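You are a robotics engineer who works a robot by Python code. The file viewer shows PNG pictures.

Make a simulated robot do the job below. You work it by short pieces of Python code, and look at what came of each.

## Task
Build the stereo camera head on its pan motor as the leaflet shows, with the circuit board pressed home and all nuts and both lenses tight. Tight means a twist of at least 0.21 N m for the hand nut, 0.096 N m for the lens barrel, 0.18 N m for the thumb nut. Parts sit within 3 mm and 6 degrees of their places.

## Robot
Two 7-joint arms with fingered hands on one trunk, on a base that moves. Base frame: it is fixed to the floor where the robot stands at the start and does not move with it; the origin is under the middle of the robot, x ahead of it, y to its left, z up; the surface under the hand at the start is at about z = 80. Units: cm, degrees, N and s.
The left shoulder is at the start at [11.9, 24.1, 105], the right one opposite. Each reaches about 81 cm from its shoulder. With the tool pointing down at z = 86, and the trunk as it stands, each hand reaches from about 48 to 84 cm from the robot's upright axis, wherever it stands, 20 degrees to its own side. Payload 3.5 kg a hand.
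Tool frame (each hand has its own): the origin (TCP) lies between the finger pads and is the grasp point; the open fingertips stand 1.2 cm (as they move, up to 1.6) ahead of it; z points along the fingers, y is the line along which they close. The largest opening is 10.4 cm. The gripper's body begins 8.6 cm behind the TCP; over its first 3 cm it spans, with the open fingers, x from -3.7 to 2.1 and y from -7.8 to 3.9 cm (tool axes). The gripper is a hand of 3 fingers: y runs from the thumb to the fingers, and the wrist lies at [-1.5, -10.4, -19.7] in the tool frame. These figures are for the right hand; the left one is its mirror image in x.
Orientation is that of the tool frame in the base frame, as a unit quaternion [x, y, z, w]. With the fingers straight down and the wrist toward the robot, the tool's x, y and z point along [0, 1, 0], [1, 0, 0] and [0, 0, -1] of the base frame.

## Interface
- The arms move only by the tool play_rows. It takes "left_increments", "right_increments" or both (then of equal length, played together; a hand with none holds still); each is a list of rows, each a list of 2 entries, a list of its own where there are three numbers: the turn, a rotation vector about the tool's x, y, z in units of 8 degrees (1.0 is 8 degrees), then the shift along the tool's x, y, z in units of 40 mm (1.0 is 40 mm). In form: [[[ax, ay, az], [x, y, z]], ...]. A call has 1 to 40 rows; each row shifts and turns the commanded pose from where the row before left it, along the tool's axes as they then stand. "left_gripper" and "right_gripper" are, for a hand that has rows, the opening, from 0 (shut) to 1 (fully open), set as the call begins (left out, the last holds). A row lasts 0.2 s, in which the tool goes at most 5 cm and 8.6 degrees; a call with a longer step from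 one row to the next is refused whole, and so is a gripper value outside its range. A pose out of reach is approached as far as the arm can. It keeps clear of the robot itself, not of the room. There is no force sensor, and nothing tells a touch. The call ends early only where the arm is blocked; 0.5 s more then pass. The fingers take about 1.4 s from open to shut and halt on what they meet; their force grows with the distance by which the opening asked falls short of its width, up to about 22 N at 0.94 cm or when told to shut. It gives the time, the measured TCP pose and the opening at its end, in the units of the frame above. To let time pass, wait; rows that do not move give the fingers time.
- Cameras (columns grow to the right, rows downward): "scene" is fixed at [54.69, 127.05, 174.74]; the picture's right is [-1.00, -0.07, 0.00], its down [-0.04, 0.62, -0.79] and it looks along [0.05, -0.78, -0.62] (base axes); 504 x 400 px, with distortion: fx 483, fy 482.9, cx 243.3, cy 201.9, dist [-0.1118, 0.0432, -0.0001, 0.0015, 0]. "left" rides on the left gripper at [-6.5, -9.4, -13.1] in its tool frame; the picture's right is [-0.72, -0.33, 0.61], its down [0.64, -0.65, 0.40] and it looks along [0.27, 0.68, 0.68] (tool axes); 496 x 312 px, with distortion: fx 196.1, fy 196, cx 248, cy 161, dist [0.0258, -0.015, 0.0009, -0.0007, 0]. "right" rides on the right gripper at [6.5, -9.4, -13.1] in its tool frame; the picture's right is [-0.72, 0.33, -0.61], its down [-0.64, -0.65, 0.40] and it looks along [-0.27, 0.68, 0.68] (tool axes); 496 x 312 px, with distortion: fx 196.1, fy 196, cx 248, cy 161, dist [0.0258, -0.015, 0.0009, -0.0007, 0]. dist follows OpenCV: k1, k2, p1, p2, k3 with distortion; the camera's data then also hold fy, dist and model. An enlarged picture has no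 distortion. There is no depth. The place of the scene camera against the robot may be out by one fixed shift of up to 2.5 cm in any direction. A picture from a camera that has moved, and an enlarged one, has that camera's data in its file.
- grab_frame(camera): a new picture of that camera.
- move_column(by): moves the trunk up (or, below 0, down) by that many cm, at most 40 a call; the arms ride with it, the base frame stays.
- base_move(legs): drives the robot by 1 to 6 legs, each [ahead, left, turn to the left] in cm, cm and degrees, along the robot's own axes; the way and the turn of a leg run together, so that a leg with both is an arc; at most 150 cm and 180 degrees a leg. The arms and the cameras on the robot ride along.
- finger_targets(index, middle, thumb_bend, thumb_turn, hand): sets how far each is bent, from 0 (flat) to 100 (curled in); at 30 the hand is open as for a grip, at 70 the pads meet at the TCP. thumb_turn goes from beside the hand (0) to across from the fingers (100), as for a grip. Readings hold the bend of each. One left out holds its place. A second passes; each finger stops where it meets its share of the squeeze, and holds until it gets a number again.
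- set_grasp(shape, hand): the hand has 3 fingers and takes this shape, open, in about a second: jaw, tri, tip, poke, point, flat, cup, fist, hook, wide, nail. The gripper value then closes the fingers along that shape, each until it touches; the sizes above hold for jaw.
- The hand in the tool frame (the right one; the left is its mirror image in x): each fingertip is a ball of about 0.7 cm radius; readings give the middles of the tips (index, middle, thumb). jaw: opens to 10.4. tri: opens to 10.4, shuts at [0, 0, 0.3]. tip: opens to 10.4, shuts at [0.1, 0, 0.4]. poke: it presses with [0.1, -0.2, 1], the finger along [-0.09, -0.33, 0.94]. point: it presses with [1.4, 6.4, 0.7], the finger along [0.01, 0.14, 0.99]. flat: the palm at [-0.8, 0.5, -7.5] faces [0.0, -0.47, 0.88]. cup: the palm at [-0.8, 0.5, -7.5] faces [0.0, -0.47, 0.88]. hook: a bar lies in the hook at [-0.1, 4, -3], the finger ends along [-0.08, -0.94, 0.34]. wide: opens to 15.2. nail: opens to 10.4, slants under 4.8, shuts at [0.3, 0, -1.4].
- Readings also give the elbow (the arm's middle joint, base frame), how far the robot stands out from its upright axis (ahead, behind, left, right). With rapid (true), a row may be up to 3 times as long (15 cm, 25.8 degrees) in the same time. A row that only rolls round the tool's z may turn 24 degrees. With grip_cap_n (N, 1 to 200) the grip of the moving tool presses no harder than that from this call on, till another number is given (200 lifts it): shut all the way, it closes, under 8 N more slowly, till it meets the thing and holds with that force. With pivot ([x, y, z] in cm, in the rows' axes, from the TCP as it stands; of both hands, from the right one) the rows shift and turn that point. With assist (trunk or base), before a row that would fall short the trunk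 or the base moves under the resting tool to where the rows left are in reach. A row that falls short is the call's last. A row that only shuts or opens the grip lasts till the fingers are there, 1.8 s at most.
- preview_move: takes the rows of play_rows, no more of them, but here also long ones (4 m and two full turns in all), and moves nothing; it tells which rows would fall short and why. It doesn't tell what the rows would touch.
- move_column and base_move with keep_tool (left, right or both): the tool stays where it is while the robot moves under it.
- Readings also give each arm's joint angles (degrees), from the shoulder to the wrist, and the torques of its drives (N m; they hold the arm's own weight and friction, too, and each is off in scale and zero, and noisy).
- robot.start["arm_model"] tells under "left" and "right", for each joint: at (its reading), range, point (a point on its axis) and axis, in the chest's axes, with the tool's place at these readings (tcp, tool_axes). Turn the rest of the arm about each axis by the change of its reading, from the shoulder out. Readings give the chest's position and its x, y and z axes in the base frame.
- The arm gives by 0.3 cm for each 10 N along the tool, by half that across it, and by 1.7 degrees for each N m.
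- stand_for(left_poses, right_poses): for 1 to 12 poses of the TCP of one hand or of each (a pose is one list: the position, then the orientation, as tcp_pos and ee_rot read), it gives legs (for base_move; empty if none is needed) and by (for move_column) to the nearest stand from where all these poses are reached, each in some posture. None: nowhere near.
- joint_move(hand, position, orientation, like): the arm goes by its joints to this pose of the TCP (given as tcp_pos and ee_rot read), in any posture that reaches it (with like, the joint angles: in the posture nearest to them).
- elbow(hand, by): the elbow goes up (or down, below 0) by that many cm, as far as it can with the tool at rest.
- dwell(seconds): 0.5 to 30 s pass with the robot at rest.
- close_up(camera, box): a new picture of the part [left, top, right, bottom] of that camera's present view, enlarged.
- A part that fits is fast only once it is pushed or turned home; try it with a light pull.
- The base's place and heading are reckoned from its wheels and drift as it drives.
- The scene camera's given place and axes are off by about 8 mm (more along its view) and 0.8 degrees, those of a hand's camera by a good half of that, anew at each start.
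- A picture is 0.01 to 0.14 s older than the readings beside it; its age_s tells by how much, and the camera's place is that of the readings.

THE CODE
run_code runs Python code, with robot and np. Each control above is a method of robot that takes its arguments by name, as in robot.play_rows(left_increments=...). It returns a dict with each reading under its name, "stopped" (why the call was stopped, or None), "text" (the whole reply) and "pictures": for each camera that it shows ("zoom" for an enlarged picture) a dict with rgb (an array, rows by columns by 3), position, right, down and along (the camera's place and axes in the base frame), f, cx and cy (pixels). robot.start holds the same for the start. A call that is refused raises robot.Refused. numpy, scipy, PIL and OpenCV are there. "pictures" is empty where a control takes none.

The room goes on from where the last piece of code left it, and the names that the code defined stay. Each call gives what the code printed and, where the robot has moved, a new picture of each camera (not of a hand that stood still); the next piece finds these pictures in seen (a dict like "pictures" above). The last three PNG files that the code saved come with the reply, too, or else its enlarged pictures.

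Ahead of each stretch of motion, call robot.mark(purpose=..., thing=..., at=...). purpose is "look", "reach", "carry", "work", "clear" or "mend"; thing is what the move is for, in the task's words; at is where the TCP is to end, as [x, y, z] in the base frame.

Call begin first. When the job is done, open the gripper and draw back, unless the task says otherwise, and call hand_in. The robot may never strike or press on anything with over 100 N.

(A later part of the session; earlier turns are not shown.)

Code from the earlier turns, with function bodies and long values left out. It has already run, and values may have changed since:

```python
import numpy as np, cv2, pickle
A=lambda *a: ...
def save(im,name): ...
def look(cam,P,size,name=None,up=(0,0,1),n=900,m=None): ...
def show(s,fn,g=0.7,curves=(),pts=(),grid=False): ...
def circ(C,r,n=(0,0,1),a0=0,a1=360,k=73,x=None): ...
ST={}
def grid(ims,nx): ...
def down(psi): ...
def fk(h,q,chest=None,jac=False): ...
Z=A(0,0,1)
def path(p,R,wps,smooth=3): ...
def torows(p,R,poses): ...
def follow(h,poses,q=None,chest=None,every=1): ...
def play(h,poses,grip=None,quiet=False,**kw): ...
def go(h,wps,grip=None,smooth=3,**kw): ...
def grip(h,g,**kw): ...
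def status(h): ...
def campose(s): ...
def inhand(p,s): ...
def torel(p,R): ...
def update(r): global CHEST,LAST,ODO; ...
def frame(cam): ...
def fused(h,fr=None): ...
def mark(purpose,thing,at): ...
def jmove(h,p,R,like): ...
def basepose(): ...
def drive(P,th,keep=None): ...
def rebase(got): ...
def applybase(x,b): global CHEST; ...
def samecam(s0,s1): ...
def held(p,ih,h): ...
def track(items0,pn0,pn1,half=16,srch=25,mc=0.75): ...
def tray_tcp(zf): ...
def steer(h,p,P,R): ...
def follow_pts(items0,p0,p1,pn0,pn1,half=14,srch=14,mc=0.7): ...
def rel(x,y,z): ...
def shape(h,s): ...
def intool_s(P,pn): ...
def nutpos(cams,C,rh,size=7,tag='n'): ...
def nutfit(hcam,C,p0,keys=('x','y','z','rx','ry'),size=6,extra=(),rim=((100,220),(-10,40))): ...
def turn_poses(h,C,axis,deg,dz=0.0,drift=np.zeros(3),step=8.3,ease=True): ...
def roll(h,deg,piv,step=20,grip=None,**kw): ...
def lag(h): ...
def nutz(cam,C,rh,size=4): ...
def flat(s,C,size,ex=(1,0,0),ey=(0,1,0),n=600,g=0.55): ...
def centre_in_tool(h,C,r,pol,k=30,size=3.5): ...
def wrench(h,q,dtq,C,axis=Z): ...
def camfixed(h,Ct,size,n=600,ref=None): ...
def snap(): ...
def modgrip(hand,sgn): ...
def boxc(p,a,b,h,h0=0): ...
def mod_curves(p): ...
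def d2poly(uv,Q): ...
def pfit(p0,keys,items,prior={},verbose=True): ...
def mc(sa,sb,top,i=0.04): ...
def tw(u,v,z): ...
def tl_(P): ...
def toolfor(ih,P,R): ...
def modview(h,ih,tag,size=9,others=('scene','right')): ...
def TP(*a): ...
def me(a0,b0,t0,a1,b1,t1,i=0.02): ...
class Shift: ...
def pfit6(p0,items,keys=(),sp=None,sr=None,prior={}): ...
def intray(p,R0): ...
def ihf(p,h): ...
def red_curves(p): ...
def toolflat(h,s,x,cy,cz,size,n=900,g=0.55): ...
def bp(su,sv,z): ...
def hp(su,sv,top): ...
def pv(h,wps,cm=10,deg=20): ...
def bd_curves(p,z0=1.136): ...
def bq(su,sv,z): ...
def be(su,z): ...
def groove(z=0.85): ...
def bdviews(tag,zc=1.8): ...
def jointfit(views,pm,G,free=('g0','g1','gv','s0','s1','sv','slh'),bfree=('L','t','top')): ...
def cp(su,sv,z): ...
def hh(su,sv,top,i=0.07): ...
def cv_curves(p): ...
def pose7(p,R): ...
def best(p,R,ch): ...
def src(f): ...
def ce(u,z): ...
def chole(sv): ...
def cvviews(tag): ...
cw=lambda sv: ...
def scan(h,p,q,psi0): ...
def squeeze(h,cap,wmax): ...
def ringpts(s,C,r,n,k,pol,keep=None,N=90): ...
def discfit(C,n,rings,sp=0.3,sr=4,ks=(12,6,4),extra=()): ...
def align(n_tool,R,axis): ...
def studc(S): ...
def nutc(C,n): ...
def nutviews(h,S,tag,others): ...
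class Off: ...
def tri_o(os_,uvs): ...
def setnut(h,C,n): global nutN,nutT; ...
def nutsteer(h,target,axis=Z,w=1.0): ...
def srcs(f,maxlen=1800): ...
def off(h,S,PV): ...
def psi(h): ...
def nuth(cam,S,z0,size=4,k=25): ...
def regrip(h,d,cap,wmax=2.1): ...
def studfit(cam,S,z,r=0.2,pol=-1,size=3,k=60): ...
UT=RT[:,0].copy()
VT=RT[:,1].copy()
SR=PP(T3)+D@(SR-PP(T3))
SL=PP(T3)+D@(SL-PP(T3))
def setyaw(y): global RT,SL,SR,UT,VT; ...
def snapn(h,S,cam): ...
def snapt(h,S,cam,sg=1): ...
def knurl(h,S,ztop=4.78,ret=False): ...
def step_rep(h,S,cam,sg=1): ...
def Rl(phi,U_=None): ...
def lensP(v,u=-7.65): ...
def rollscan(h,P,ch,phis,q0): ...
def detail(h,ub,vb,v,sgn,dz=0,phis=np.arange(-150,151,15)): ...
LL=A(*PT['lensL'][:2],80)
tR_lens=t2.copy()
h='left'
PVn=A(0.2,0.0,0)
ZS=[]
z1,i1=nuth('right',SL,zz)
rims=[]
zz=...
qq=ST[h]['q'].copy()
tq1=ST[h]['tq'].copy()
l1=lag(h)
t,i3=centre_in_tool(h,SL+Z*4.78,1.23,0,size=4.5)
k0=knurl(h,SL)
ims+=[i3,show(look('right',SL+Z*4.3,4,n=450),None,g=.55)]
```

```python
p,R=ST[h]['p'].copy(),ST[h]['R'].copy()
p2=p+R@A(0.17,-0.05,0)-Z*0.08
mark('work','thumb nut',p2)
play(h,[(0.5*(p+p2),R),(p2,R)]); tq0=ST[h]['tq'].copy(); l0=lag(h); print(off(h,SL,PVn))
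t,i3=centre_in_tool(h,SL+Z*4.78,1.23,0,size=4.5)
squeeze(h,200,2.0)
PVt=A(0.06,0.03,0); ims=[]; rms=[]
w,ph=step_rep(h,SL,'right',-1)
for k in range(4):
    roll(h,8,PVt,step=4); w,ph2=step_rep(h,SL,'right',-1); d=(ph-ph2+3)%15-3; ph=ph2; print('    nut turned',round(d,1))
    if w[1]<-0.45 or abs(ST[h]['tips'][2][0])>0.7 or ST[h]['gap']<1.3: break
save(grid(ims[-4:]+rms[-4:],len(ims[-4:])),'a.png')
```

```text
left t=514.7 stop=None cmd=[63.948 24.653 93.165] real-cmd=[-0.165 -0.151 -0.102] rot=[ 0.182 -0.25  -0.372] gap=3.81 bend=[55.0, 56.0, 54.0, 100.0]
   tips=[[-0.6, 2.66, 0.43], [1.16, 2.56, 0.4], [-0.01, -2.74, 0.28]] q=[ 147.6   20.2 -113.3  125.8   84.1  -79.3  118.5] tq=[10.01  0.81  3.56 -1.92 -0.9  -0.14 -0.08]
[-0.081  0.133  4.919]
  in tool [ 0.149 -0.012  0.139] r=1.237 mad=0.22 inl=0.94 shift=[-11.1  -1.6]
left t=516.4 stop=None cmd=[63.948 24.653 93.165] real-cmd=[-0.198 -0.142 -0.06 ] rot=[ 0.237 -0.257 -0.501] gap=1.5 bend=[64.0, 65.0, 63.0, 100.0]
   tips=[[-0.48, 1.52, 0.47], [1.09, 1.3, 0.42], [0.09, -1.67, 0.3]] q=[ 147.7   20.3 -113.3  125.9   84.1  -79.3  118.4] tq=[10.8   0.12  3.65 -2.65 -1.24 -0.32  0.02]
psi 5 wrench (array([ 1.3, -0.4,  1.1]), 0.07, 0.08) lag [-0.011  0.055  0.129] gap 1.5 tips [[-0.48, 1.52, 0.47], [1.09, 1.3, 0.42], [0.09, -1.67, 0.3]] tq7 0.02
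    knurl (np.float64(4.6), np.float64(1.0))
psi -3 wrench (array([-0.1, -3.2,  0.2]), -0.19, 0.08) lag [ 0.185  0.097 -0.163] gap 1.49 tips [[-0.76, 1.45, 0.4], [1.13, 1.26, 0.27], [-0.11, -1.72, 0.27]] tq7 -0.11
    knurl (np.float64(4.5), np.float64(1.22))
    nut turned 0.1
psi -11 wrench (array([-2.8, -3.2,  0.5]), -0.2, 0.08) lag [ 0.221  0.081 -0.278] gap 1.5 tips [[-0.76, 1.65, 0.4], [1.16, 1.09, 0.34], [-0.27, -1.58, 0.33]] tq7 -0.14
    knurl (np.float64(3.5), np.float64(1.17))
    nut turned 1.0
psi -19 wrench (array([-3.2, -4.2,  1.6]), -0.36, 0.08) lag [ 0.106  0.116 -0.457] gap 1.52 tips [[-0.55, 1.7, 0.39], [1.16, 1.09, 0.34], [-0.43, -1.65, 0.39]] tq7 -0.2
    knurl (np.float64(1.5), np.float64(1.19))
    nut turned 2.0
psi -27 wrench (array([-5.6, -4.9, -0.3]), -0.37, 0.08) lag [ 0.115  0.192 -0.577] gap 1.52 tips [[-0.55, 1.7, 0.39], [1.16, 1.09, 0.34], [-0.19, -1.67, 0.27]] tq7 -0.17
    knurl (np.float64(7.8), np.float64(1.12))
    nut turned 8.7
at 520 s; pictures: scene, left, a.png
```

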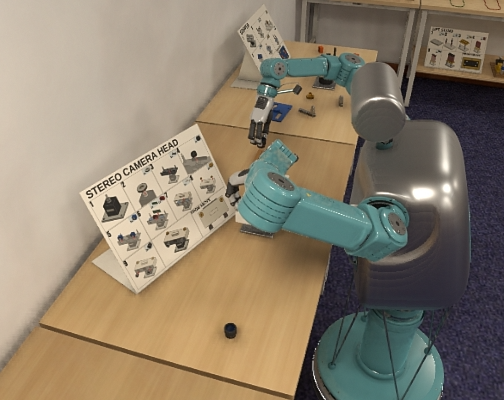

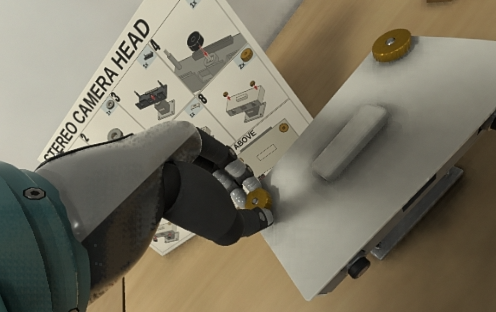

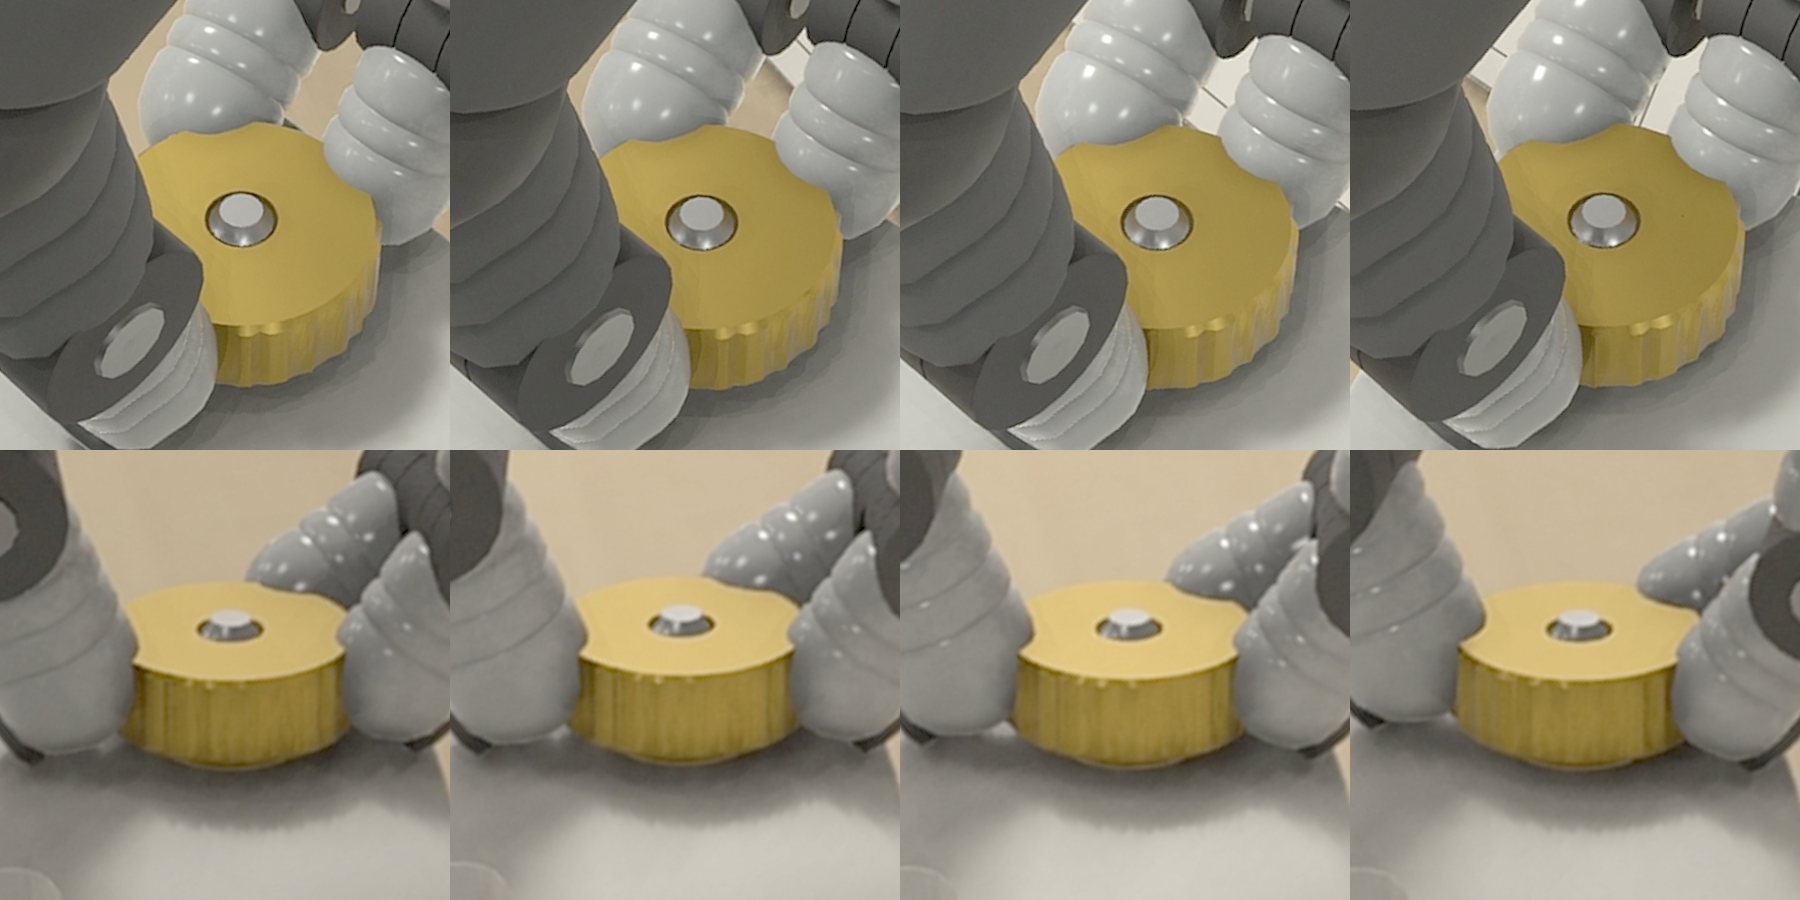

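```python
ims=[]; rms=[]
for k in range(2):
    roll(h,8,PVt,step=4); w,ph2=step_rep(h,SL,'right',-1); d=(ph-ph2+3)%15-3; ph=ph2; print('    nut turned',round(d,1))
    if w[1]<-0.45 or abs(ST[h]['tips'][2][0])>0.7 or ST[h]['gap']<1.3: break
qq=ST[h]['q'].copy(); tq1=ST[h]['tq'].copy(); l1=lag(h)
mark('clear','thumb nut',ST[h]['p'])
grip(h,0.40); print(wrench(h,qq,tq1-ST[h]['tq'],SL+Z*4.5),l1-lag(h)); print(knurl(h,SL)[:2])
ims.append(show(camfixed(h,(0.15,0,0.3),4.2,n=450),None,g=.5)); rms.append(show(look('right',SL+Z*4.3,4.5,n=450),None,g=.5,curves=studc(SL)))
save(grid(ims+rms,len(ims)),'a.png')
```

```text
psi -35 wrench (array([-4.2, -5.2, -1.3]), -0.37, 0.08) lag [ 0.078  0.279 -0.459] gap 1.51 tips [[-0.55, 1.7, 0.39], [1.08, 1.24, 0.28], [0.02, -1.64, 0.31]] tq7 -0.14
    knurl (np.float64(13.3), np.float64(1.17))
    nut turned 9.5
psi -43 wrench (array([-5.9, -5.2,  0.4]), -0.51, 0.08) lag [ 0.113  0.265 -0.575] gap 1.51 tips [[-0.44, 1.71, 0.38], [1.17, 1.12, 0.35], [0.02, -1.64, 0.31]] tq7 -0.21
    knurl (np.float64(8.0), np.float64(1.0))
    nut turned 5.3
left t=523.6 stop=None cmd=[63.91  24.692 93.165] real-cmd=[-0.134 -0.177 -0.03 ] rot=[ 0.203 -0.276 -0.322] gap=4.17 bend=[54.0, 54.0, 54.0, 100.0]
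   tips=[[-0.46, 2.85, 0.31], [1.16, 2.82, 0.46], [0.0, -2.91, 0.31]] q=[ 143.7   38.9 -113.6  129.8   78.6  -53.8   66. ] tq=[10.26 -1.34  4.35 -1.97 -0.69  0.31 -0.09]
(array([-4.7, -3.1,  0.2]), -0.39, 0.08) [-0.088  0.087 -0.525]
(np.float64(8.5), np.float64(1.17))
at 524 s; pictures: scene, left, a.png
```

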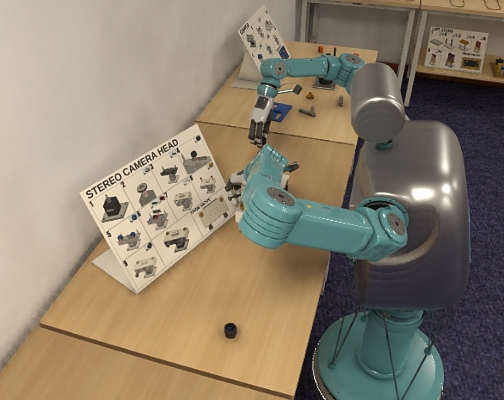

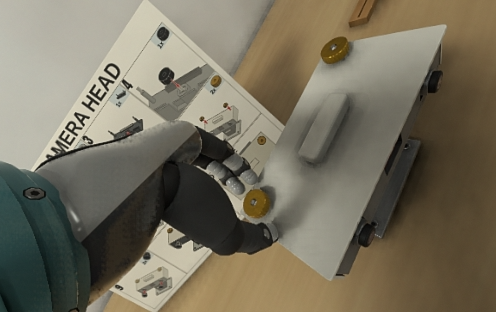

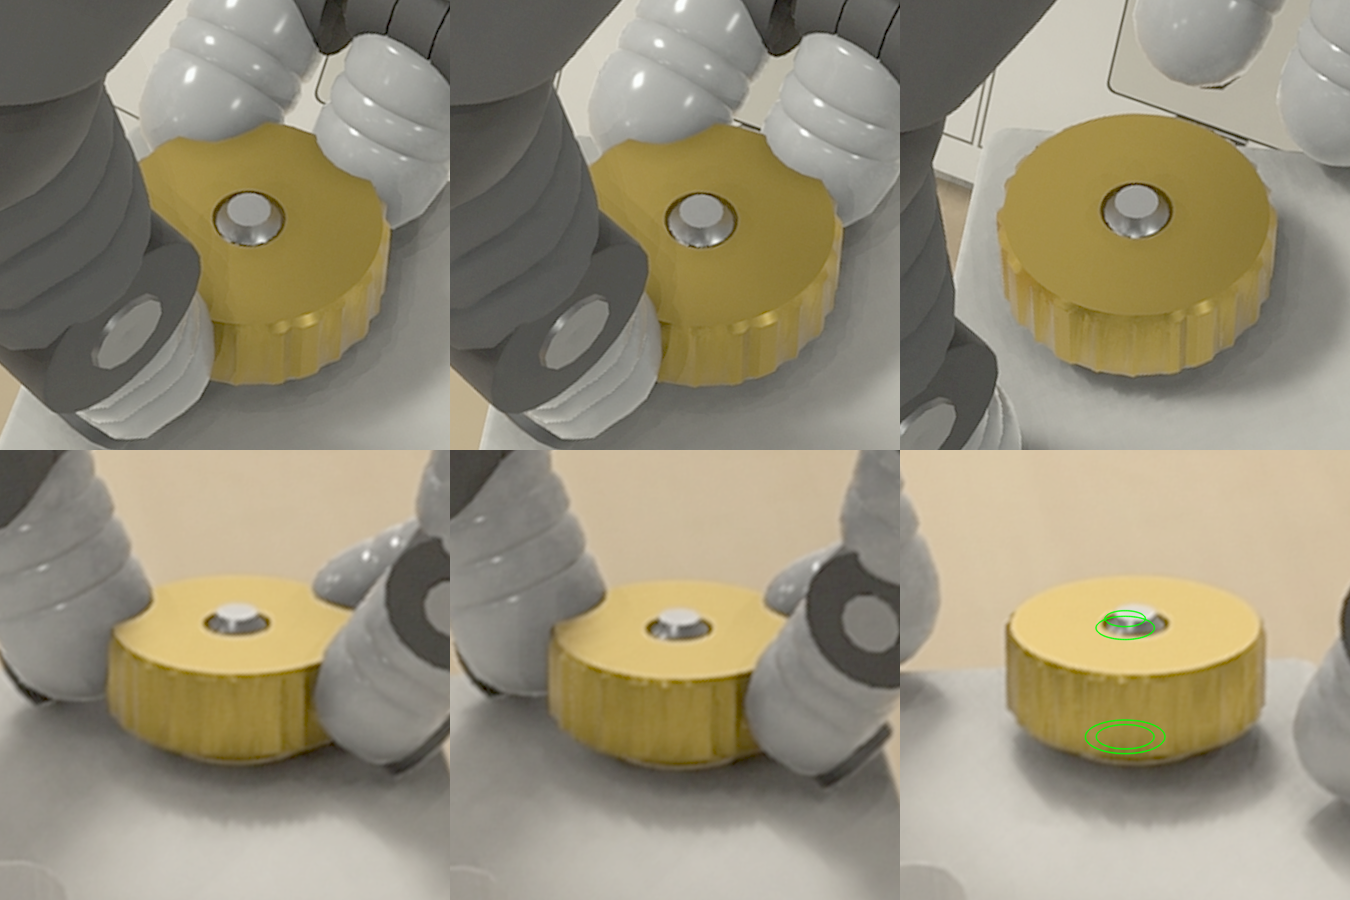

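```python
qR=A(143.3,35.7,-110.4,132.,76.5,-69.,90.)
p,R,J,P=fk('right',qR,jac=True); print('j7 axis',J[3:,6],'moment arm at nut',J[:3,6]+np.cross(J[3:,6],SR+Z*4.5-p))
for nm,hh,q_,dt in (('R last grip psi-2','right',qR,None),):
    pass
o=scan('left',SR+Z*5.0,ST['left']['q'],-43)
s=look('scene',SR+Z*4.3,4,n=450); s2=look('left',SR+Z*4.3,4,n=450); s3=look('right',SR+Z*4.3,4,n=450); s4=look('scene',SL+Z*4.3,4,n=450)
save(grid([show(s,None,g=.55,curves=studc(SR)),show(s2,None,g=.55,curves=studc(SR)),show(s3,None,g=.55,curves=studc(SR)),show(s4,None,g=.55,curves=studc(SL))],2),'a.png')
```

```text
j7 axis [ 0.591 -0.019 -0.806] moment arm at nut [1.484 4.032 0.992]
left {-178: 7, -163: 15, -148: 21, -133: 26, -118: 31, -103: 34, -88: 36, -73: 36, -58: 34, -43: 30, -28: 26, -13: 20, 2: 14, 17: 9, 32: 4}
at 524 s; pictures: a.png
```

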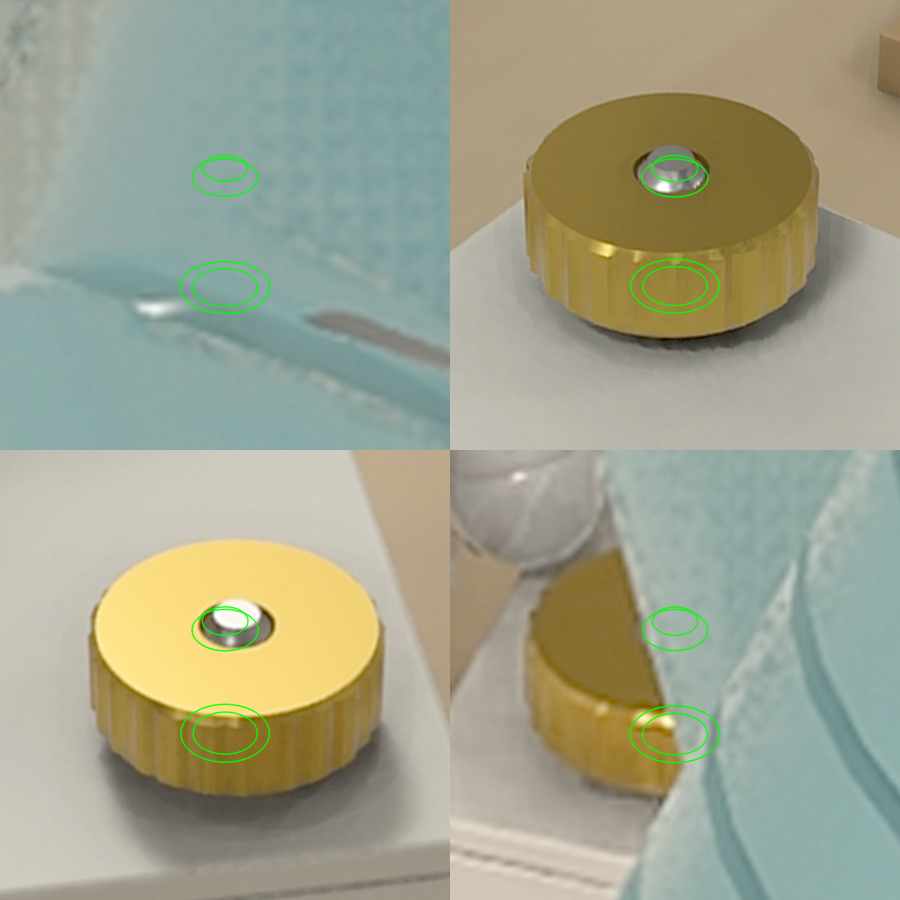

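```python
def go2(wl,wr,gl=None,gr=None,**kw):
    "both hands at once"
    P={hh:path(ST[hh]['p'],ST[hh]['R'],w) for hh,w in (('left',wl),('right',wr))}
    n=max(len(v) for v in P.values()); a={}
    for hh,ps in P.items():
        ps=list(ps)+[ps[-1]]*(n-len(ps)); a[hh+'_increments']=torows(ST[hh]['p'],ST[hh]['R'],ps)
    if gl is not None: a['left_gripper']=gl
    if gr is not None: a['right_gripper']=gr
    r=robot.play_rows(**a,**kw); update(r)
    for hh,ps in P.items(): ST[hh]['p'],ST[hh]['R']=ps[-1][0].copy(),ps[-1][1].copy(); status(hh)
    if r['stopped'] or 'short' in r['text']: print('!!',r['text']); raise RuntimeError('stopped')
setyaw(-13.75)
p,R=ST[h]['p'].copy(),ST[h]['R'].copy(); R2=down(-8); e=A(-0.17,-0.15,0)
pt=SR+Z*6.6-R2@A(0.1,0.03,0)-e
wl=[(p+Z*2.8,R,1.5,8),(A(pt[0],pt[1]+1,96.3),R2,3.5,8.3),(pt,R2,1.2,8)]
wr=[(A(58.0,-10.0,96.5),ST['right']['R'],2)]
pv(h,wl); pv('right',wr)
```

```text
4 every row is in reach
left fingertips at the last pose, as now bent (base frame): [[62.5, 7.2, 94.2], [62.7, 8.9, 94.2], [56.9, 8.6, 94.3]]
1 every row is in reach
right fingertips at the last pose, as now bent (base frame): [[58.2, -7.5, 96.1], [59.6, -8.5, 96.1], [57.1, -11.3, 96.2]]
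at 524 s; pictures: scene
```

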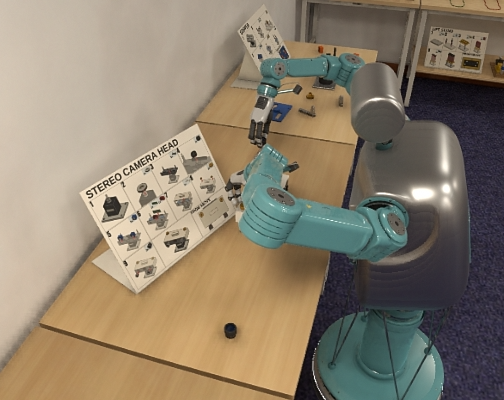

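```python
mark('reach','thumb nut',pt)
go2(wl,wr)
t,i3=centre_in_tool(h,SR+Z*4.78,1.23,0,size=4.5); save(i3,'a.png'); print(off(h,SR,A(0.1,0.03,0)))
```

```text
left t=526.2 stop=None cmd=[59.877  7.843 94.745] real-cmd=[-0.295 -0.18  -0.157] rot=[ 0.241 -0.269 -0.372] gap=4.11 bend=[54.0, 54.0, 54.0, 100.0]
   tips=[[-0.46, 2.85, 0.31], [1.16, 2.82, 0.46], [0.0, -2.91, 0.31]] q=[ 139.9   -5.3 -101.1   99.9   85.5  -82.2  108.5] tq=[11.21  3.07  4.36 -2.27 -0.8  -0.21 -0.06]
right t=526.2 stop=None cmd=[ 58.  -10.   96.5] real-cmd=[-0.241  0.019  0.014] rot=[-0.066 -0.075 -0.011] gap=2.21 bend=[61.0, 63.0, 61.0, 100.0]
   tips=[[0.6, 1.86, 0.42], [-1.14, 1.61, 0.35], [-0.02, -2.01, 0.28]] q=[127.   69.9 -94.5 105.4 124.9 -74.2 -41.1] tq=[10.96 -1.71  7.89 -0.6   0.48  0.27  0.07]
  in tool [0.159 0.14  1.664] r=1.235 mad=0.16 inl=0.87 shift=[-2.  -0.7]
[-0.114 -0.059  6.444]
at 526 s; pictures: scene, right, left, a.png
```

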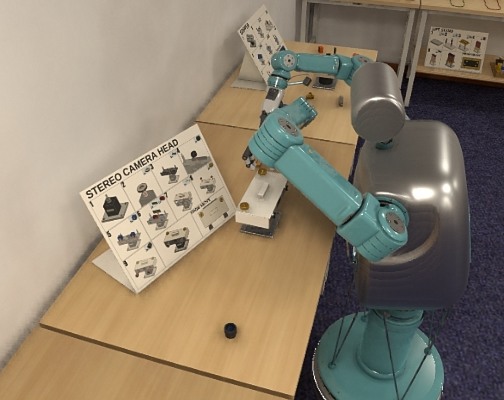

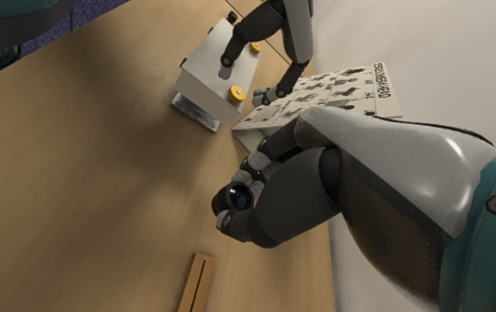

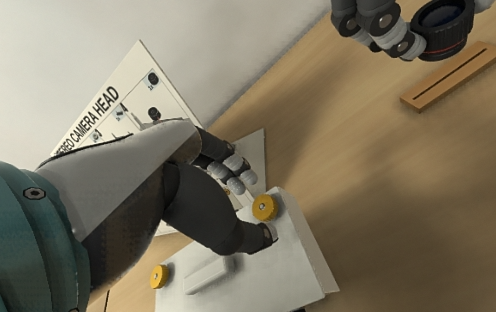

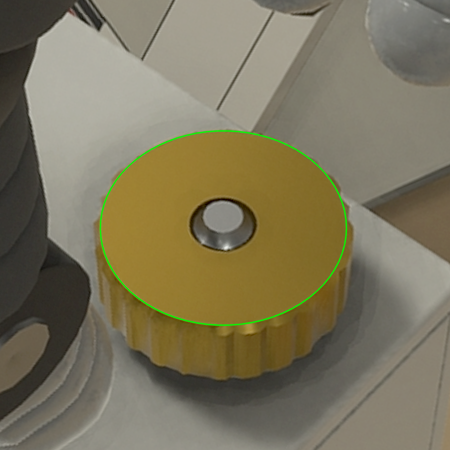

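```python
p,R=ST[h]['p'].copy(),ST[h]['R'].copy()
p2=p+R@A(0.04,0.14,0)-Z*1.52
mark('work','thumb nut',p2)
go(h,[(p2+Z*0.6,R,0.6),(p2,R,0.3)]); tq0=ST[h]['tq'].copy(); l0=lag(h); print(off(h,SR,PVt))
t,i3=centre_in_tool(h,SR+Z*4.78,1.23,0,size=4.5)
assert abs(t[0]-0.1)<0.15 and abs(t[1])<0.15
squeeze(h,200,2.0)
ims=[]; rms=[]
w,ph=step_rep(h,SR,'right',-1); tot=0
for k in range(5):
    roll(h,(16 if k==0 else 8),PVt,step=4); w,ph2=step_rep(h,SR,'right',-1); d=(ph-ph2+3)%15-3; ph=ph2; tot+=d; print('    nut turned',round(d,1))
    if w[1]<-0.48 or abs(ST[h]['tips'][2][0])>0.7 or ST[h]['gap']<1.3 or tot>18: break
save(grid(ims[-4:]+rms[-4:],len(ims[-4:])),'a.png')
```

```text
left t=528.8 stop=None cmd=[60.021  7.863 93.225] real-cmd=[-0.519 -0.009 -0.002] rot=[ 0.219  0.056 -0.444] gap=4.11 bend=[54.0, 54.0, 54.0, 100.0]
   tips=[[-0.46, 2.85, 0.31], [1.16, 2.82, 0.46], [0.0, -2.91, 0.31]] q=[131.1  -4.  -94.5 101.2  77.9 -90.9 108.3] tq=[11.35  2.19  4.65 -1.73 -0.88 -0.1  -0.13]
[-0.233  0.067  5.078]
  in tool [0.008 0.247 0.298] r=1.234 mad=0.30 inl=0.88 shift=[-3.7 -1.2]
Traceback (most recent call last):
  File "code228", line 6, in <module>
    assert abs(t[0]-0.1)<0.15 and abs(t[1])<0.15
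           ^^^^^^^^^^^^^^^^^^^^^^^^^^^^^^^^^^^^^
AssertionError
at 529 s; pictures: scene, left, 3932_zoom.png, 3933_zoom.png
```

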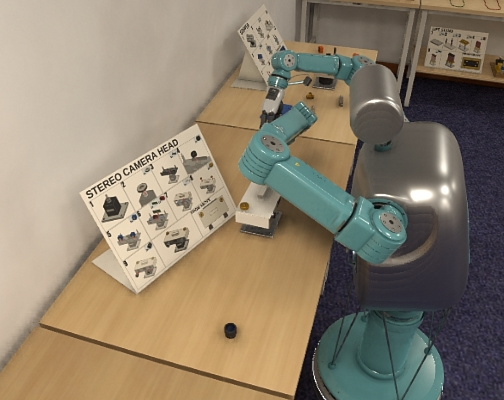

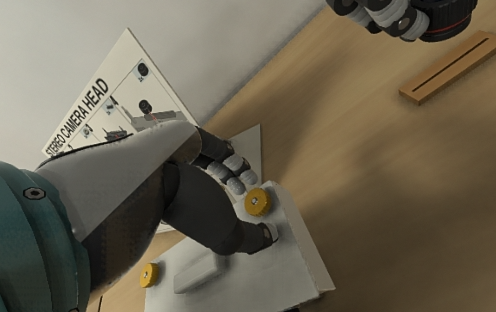

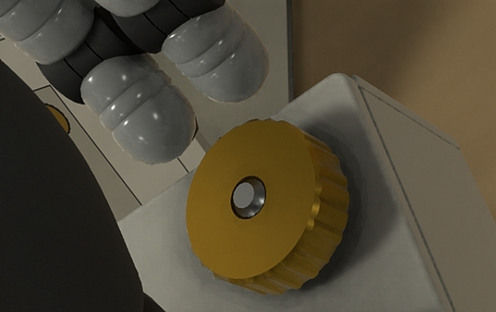

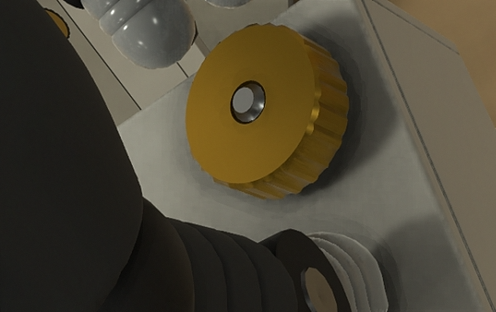

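```python
p,R=ST[h]['p'].copy(),ST[h]['R'].copy()
p2=p+R@A(-0.08,0.24,0)-Z*0.14
play(h,[(0.5*(p+p2),R),(p2,R)]); tq0=ST[h]['tq'].copy(); l0=lag(h); print(off(h,SR,PVt))
t,i3=centre_in_tool(h,SR+Z*4.78,1.23,0,size=4.5)
assert abs(t[0]-0.1)<0.16 and abs(t[1])<0.16
squeeze(h,200,2.0)
ims=[]; rms=[]
w,ph=step_rep(h,SR,'right',-1); tot=0
for k in range(5):
    roll(h,(16 if k==0 else 8),PVt,step=4); w,ph2=step_rep(h,SR,'right',-1); d=(ph-ph2+3)%15-3; ph=ph2; tot+=d; print('    nut turned',round(d,1))
    if w[1]<-0.48 or abs(ST[h]['tips'][2][0])>0.7 or ST[h]['gap']<1.3 or tot>18: break
save(grid(ims[-4:]+rms[-4:],len(ims[-4:])),'a.png')
```

```text
left t=530.5 stop=None cmd=[60.248  7.75  93.085] real-cmd=[-0.369 -0.119 -0.067] rot=[ 0.222  0.113 -0.451] gap=4.12 bend=[54.0, 54.0, 54.0, 100.0]
   tips=[[-0.46, 2.85, 0.31], [1.16, 2.82, 0.46], [0.0, -2.91, 0.31]] q=[128.9  -4.1 -92.3 100.2  76.  -93.5 107. ] tq=[10.16  2.16  4.33 -1.15 -0.76  0.04 -0.1 ]
[ 0.186 -0.059  4.873]
  in tool [ 0.232 -0.114  0.094] r=1.227 mad=0.33 inl=0.82 shift=[-5.7 -6.7]
left t=531.9 stop=None cmd=[60.248  7.75  93.085] real-cmd=[-0.235 -0.151  0.062] rot=[ 0.129  0.204 -0.427] gap=1.58 bend=[64.0, 65.0, 62.0, 100.0]
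   tips=[[-0.58, 1.38, 0.31], [1.06, 1.36, 0.39], [-0.01, -2.01, 0.43]] q=[128.9  -4.  -92.2 100.1  76.  -93.5 106.9] tq=[10.    1.62  3.58 -1.3  -0.76 -0.13 -0.09]
psi -8 wrench (array([ 0.8,  0.2, -1.5]), 0.04, 0.08) lag [ 0.077 -0.105 -0.024] gap 1.58 tips [[-0.58, 1.38, 0.31], [1.06, 1.36, 0.39], [-0.01, -2.01, 0.43]] tq7 -0.09
    knurl (np.float64(10.8), np.float64(1.25))
psi -24 wrench (array([-0.2,  1. , -0.4]), -0.29, 0.08) lag [-0.258 -0.174 -0.339] gap 1.44 tips [[-0.58, 1.38, 0.31], [1.09, 1.21, 0.26], [-0.58, -1.69, 0.33]] tq7 -0.38
    knurl (np.float64(11.7), np.float64(1.14))
    nut turned -0.9
psi -32 wrench (array([-1.2, -1. , -1.8]), -0.36, 0.08) lag [-0.433 -0.106 -0.426] gap 1.4 tips [[-0.49, 1.44, 0.43], [1.15, 1.04, 0.21], [-0.06, -1.67, 0.3]] tq7 -0.36
    knurl (np.float64(10.0), np.float64(1.03))
    nut turned 1.7
psi -40 wrench (array([ 0.1, -3.8, -2.9]), -0.45, 0.08) lag [-0.118  0.041 -0.745] gap 1.46 tips [[-0.49, 1.44, 0.43], [1.14, 0.95, 0.33], [0.16, -1.83, 0.33]] tq7 -0.35
    knurl (np.float64(9.0), np.float64(1.01))
    nut turned 1.0
psi -48 wrench (array([-0.1, -1.1, -1.8]), -0.37, 0.08) lag [-0.255 -0.104 -0.556] gap 1.32 tips [[-0.89, 1.31, 0.41], [1.14, 0.95, 0.33], [0.16, -1.83, 0.33]] tq7 -0.38
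    knurl (np.float64(4.9), np.float64(0.95))
    nut turned 4.1
psi -56 wrench (array([-0.9,  0.3, -0. ]), -0.35, 0.08) lag [-0.398 -0.025 -0.546] gap 1.39 tips [[-0.59, 1.49, 0.42], [1.14, 0.95, 0.33], [-0.07, -1.82, 0.32]] tq7 -0.37
    knurl (np.float64(5.1), np.float64(1.09))
    nut turned -0.2
at 538 s; pictures: scene, left, a.png
```

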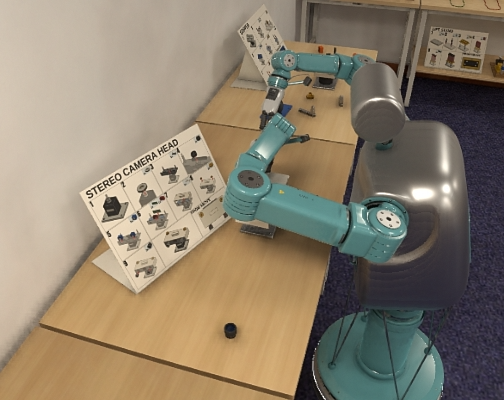

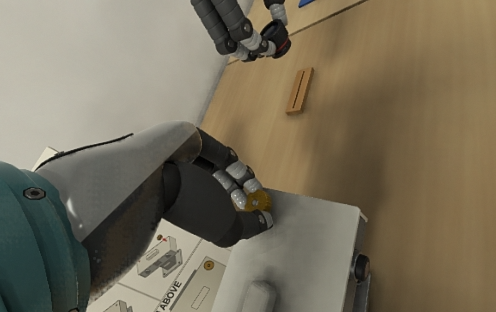

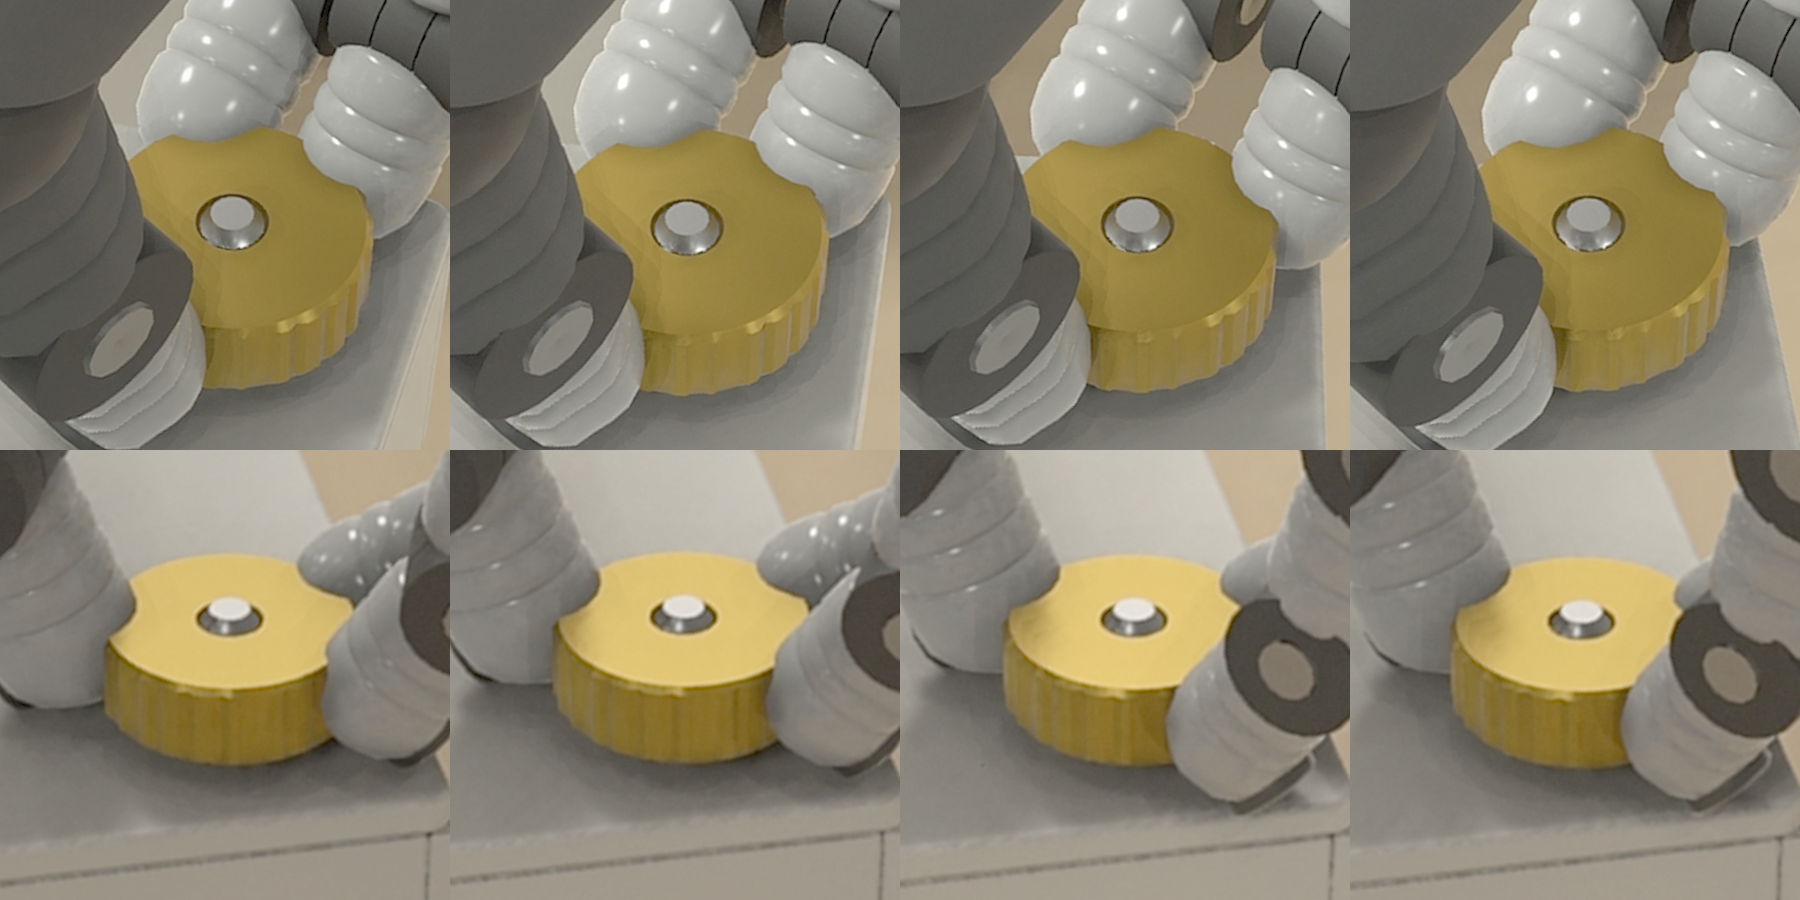

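```python
qq=ST[h]['q'].copy(); tq1=ST[h]['tq'].copy(); l1=lag(h)
mark('clear','thumb nut',ST[h]['p']+Z*3)
grip(h,0.44); print(wrench(h,qq,tq1-ST[h]['tq'],SR+Z*4.5),l1-lag(h))
def lensc(C,n): return [circ(C,1.09,n),circ(C,1.45,n),circ(C-n*1.6,1.47,n),circ(C-n*2.63,1.27,n)]
pf,Rf=fused('right'); Cl=pf+Rf@tR_lens; nl=-Rf[:,2]
v1=look('right',Cl-nl*1.2,5,'lnR1r'); v2=look('left',Cl-nl*1.2,5,'lnR1l'); v3=look('scene',Cl-nl*1.2,5,'lnR1s')
for v_,fn in zip((v1,v2,v3),('a.png','b.png','c.png')): show(v_,fn,curves=lensc(Cl,nl),g=0.45,grid=True)
o=scan('left',LL+Z*2.4,ST['left']['q'],-56)
```

```text
left t=539.5 stop=None cmd=[60.219  7.797 93.085] real-cmd=[-0.279 -0.037 -0.059] rot=[ 0.171 -0.219 -0.257] gap=5.14 bend=[53.0, 53.0, 49.0, 100.0]
   tips=[[-0.71, 3.04, 0.36], [1.14, 2.97, 0.33], [0.09, -3.83, 0.35]] q=[120.2  11.1 -89.  108.   73.1 -68.1  58.8] tq=[11.92  0.42  4.92 -0.66 -0.64  0.3  -0.11]
(array([ 0.8,  0.2, -2.1]), -0.26, 0.08) [-0.274 -0.098 -0.352]
left {-221: 3, -206: 3, -191: 4, -176: 6, -161: 9, -146: 12, -131: 18, -116: 27, -101: 37, -86: 36, -71: 30, -56: 23, -41: 17, -26: 11, -11: 6, 4: 2}
at 540 s; pictures: scene, left, a.png, b.png, c.png
```

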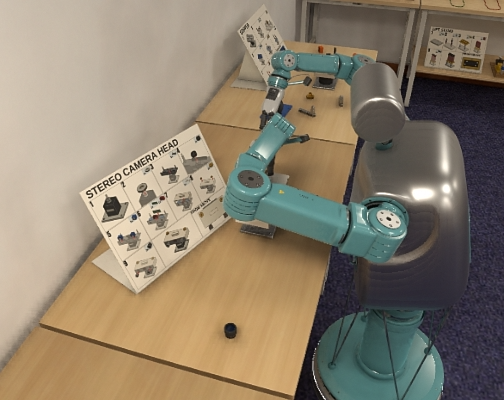

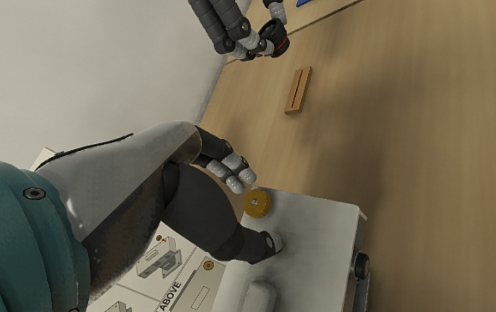

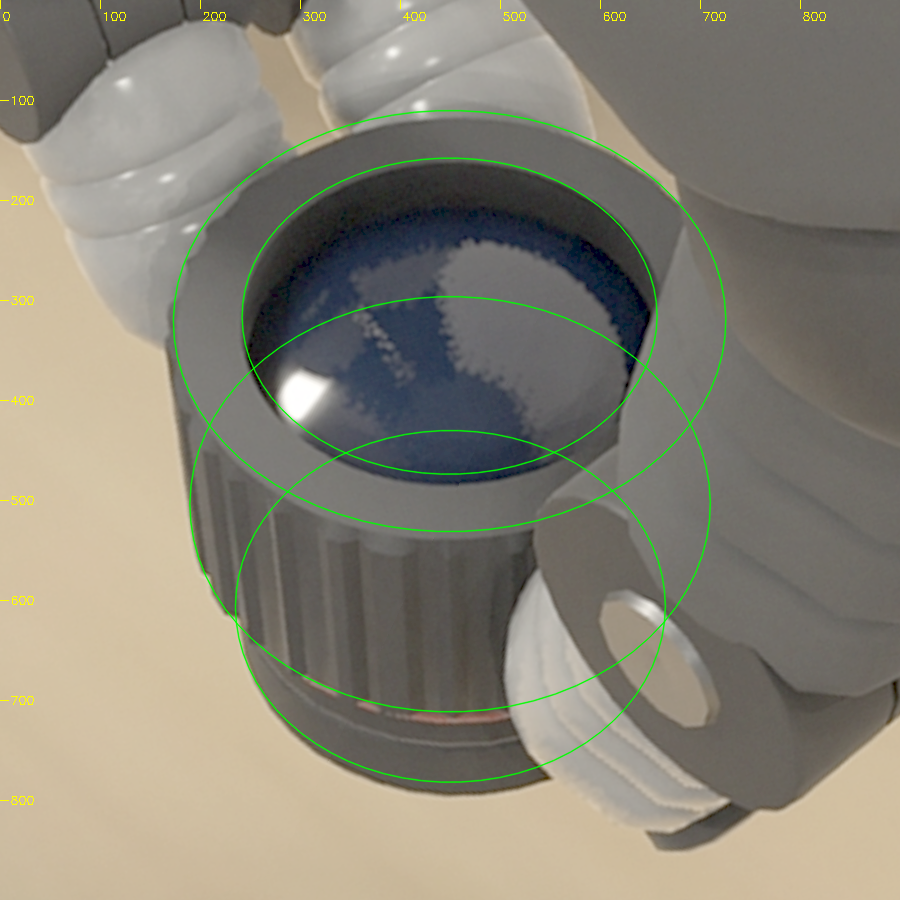

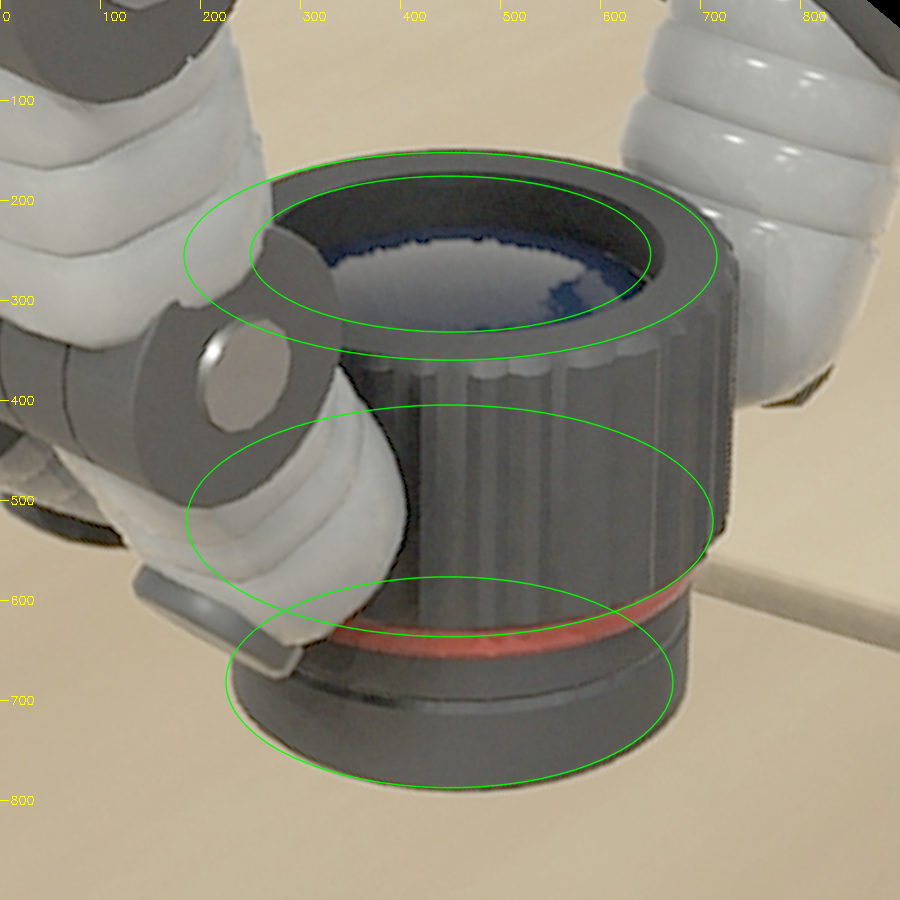

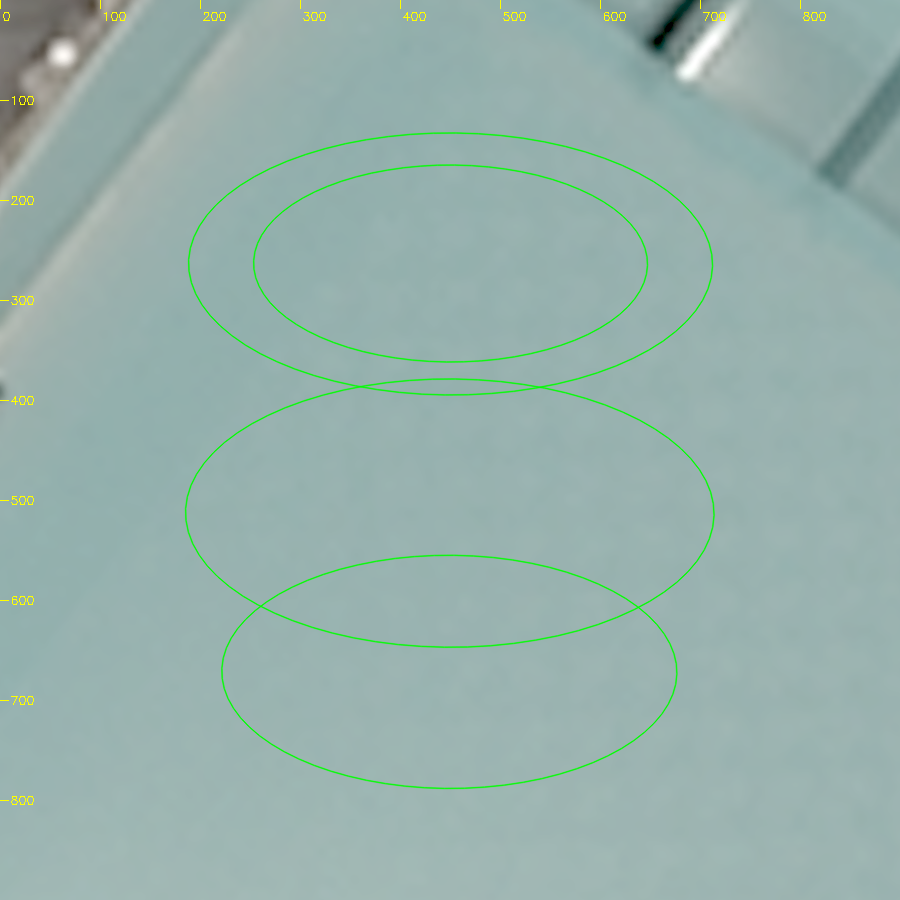

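```python
C_,n_=discfit(Cl,nl,[(v1,1.09,0,1,None,0.7),(v1,1.27,-2.63,1,lambda *a:True,1.0)],ks=(14,8,5)) if False else (Cl,nl)
p,R=ST[h]['p'].copy(),ST[h]['R'].copy(); R2=down(-95); e=A(-0.27,-0.05,0)
pa=LL+Z*6.3-R2@A(0.1,0.03,0)-e
wl=[(p+Z*3.5,R,1.8,8),(A(62.5,33,97),down(-78),4.5,8),(A(pa[0],pa[1]-2,91),R2,4,8),(pa,R2,2,8)]
pv(h,wl); follow(h,path(p,R,wl),every=3)
mark('reach','lens barrel',pa)
go(h,wl,grip=0.46)
t,im=centre_in_tool(h,LL+Z*2.63,1.09,1,k=25,size=5); save(im,'a.png')
```

```text
8 every row is in reach
left fingertips at the last pose, as now bent (base frame): [[64.1, 55.4, 85.9], [65.8, 55.2, 85.9], [65.4, 62.1, 86.0]]
  own IK: worst err 0.00, least margin 19, end q [ 88.  92. -71. 104. 126. -80. -74.]
left t=543.9 stop=None cmd=[64.715 57.923 86.3  ] real-cmd=[-0.111 -0.144 -0.124] rot=[ 0.16  -0.067 -0.455] gap=4.81 bend=[52.0, 52.0, 50.0, 100.0]
   tips=[[-0.64, 3.09, 0.34], [1.15, 3.11, 0.46], [-0.03, -3.14, 0.3]] q=[ 96.8  91.6 -79.1 104.  125.8 -80.  -73.9] tq=[ 5.53  1.44  5.08  0.23  0.3   0.25 -0.14]
  in tool [-0.089 -0.007  3.546] r=1.097 mad=0.07 inl=0.97 shift=[ 3.3 -1.2]
at 544 s; pictures: scene, left, a.png
```

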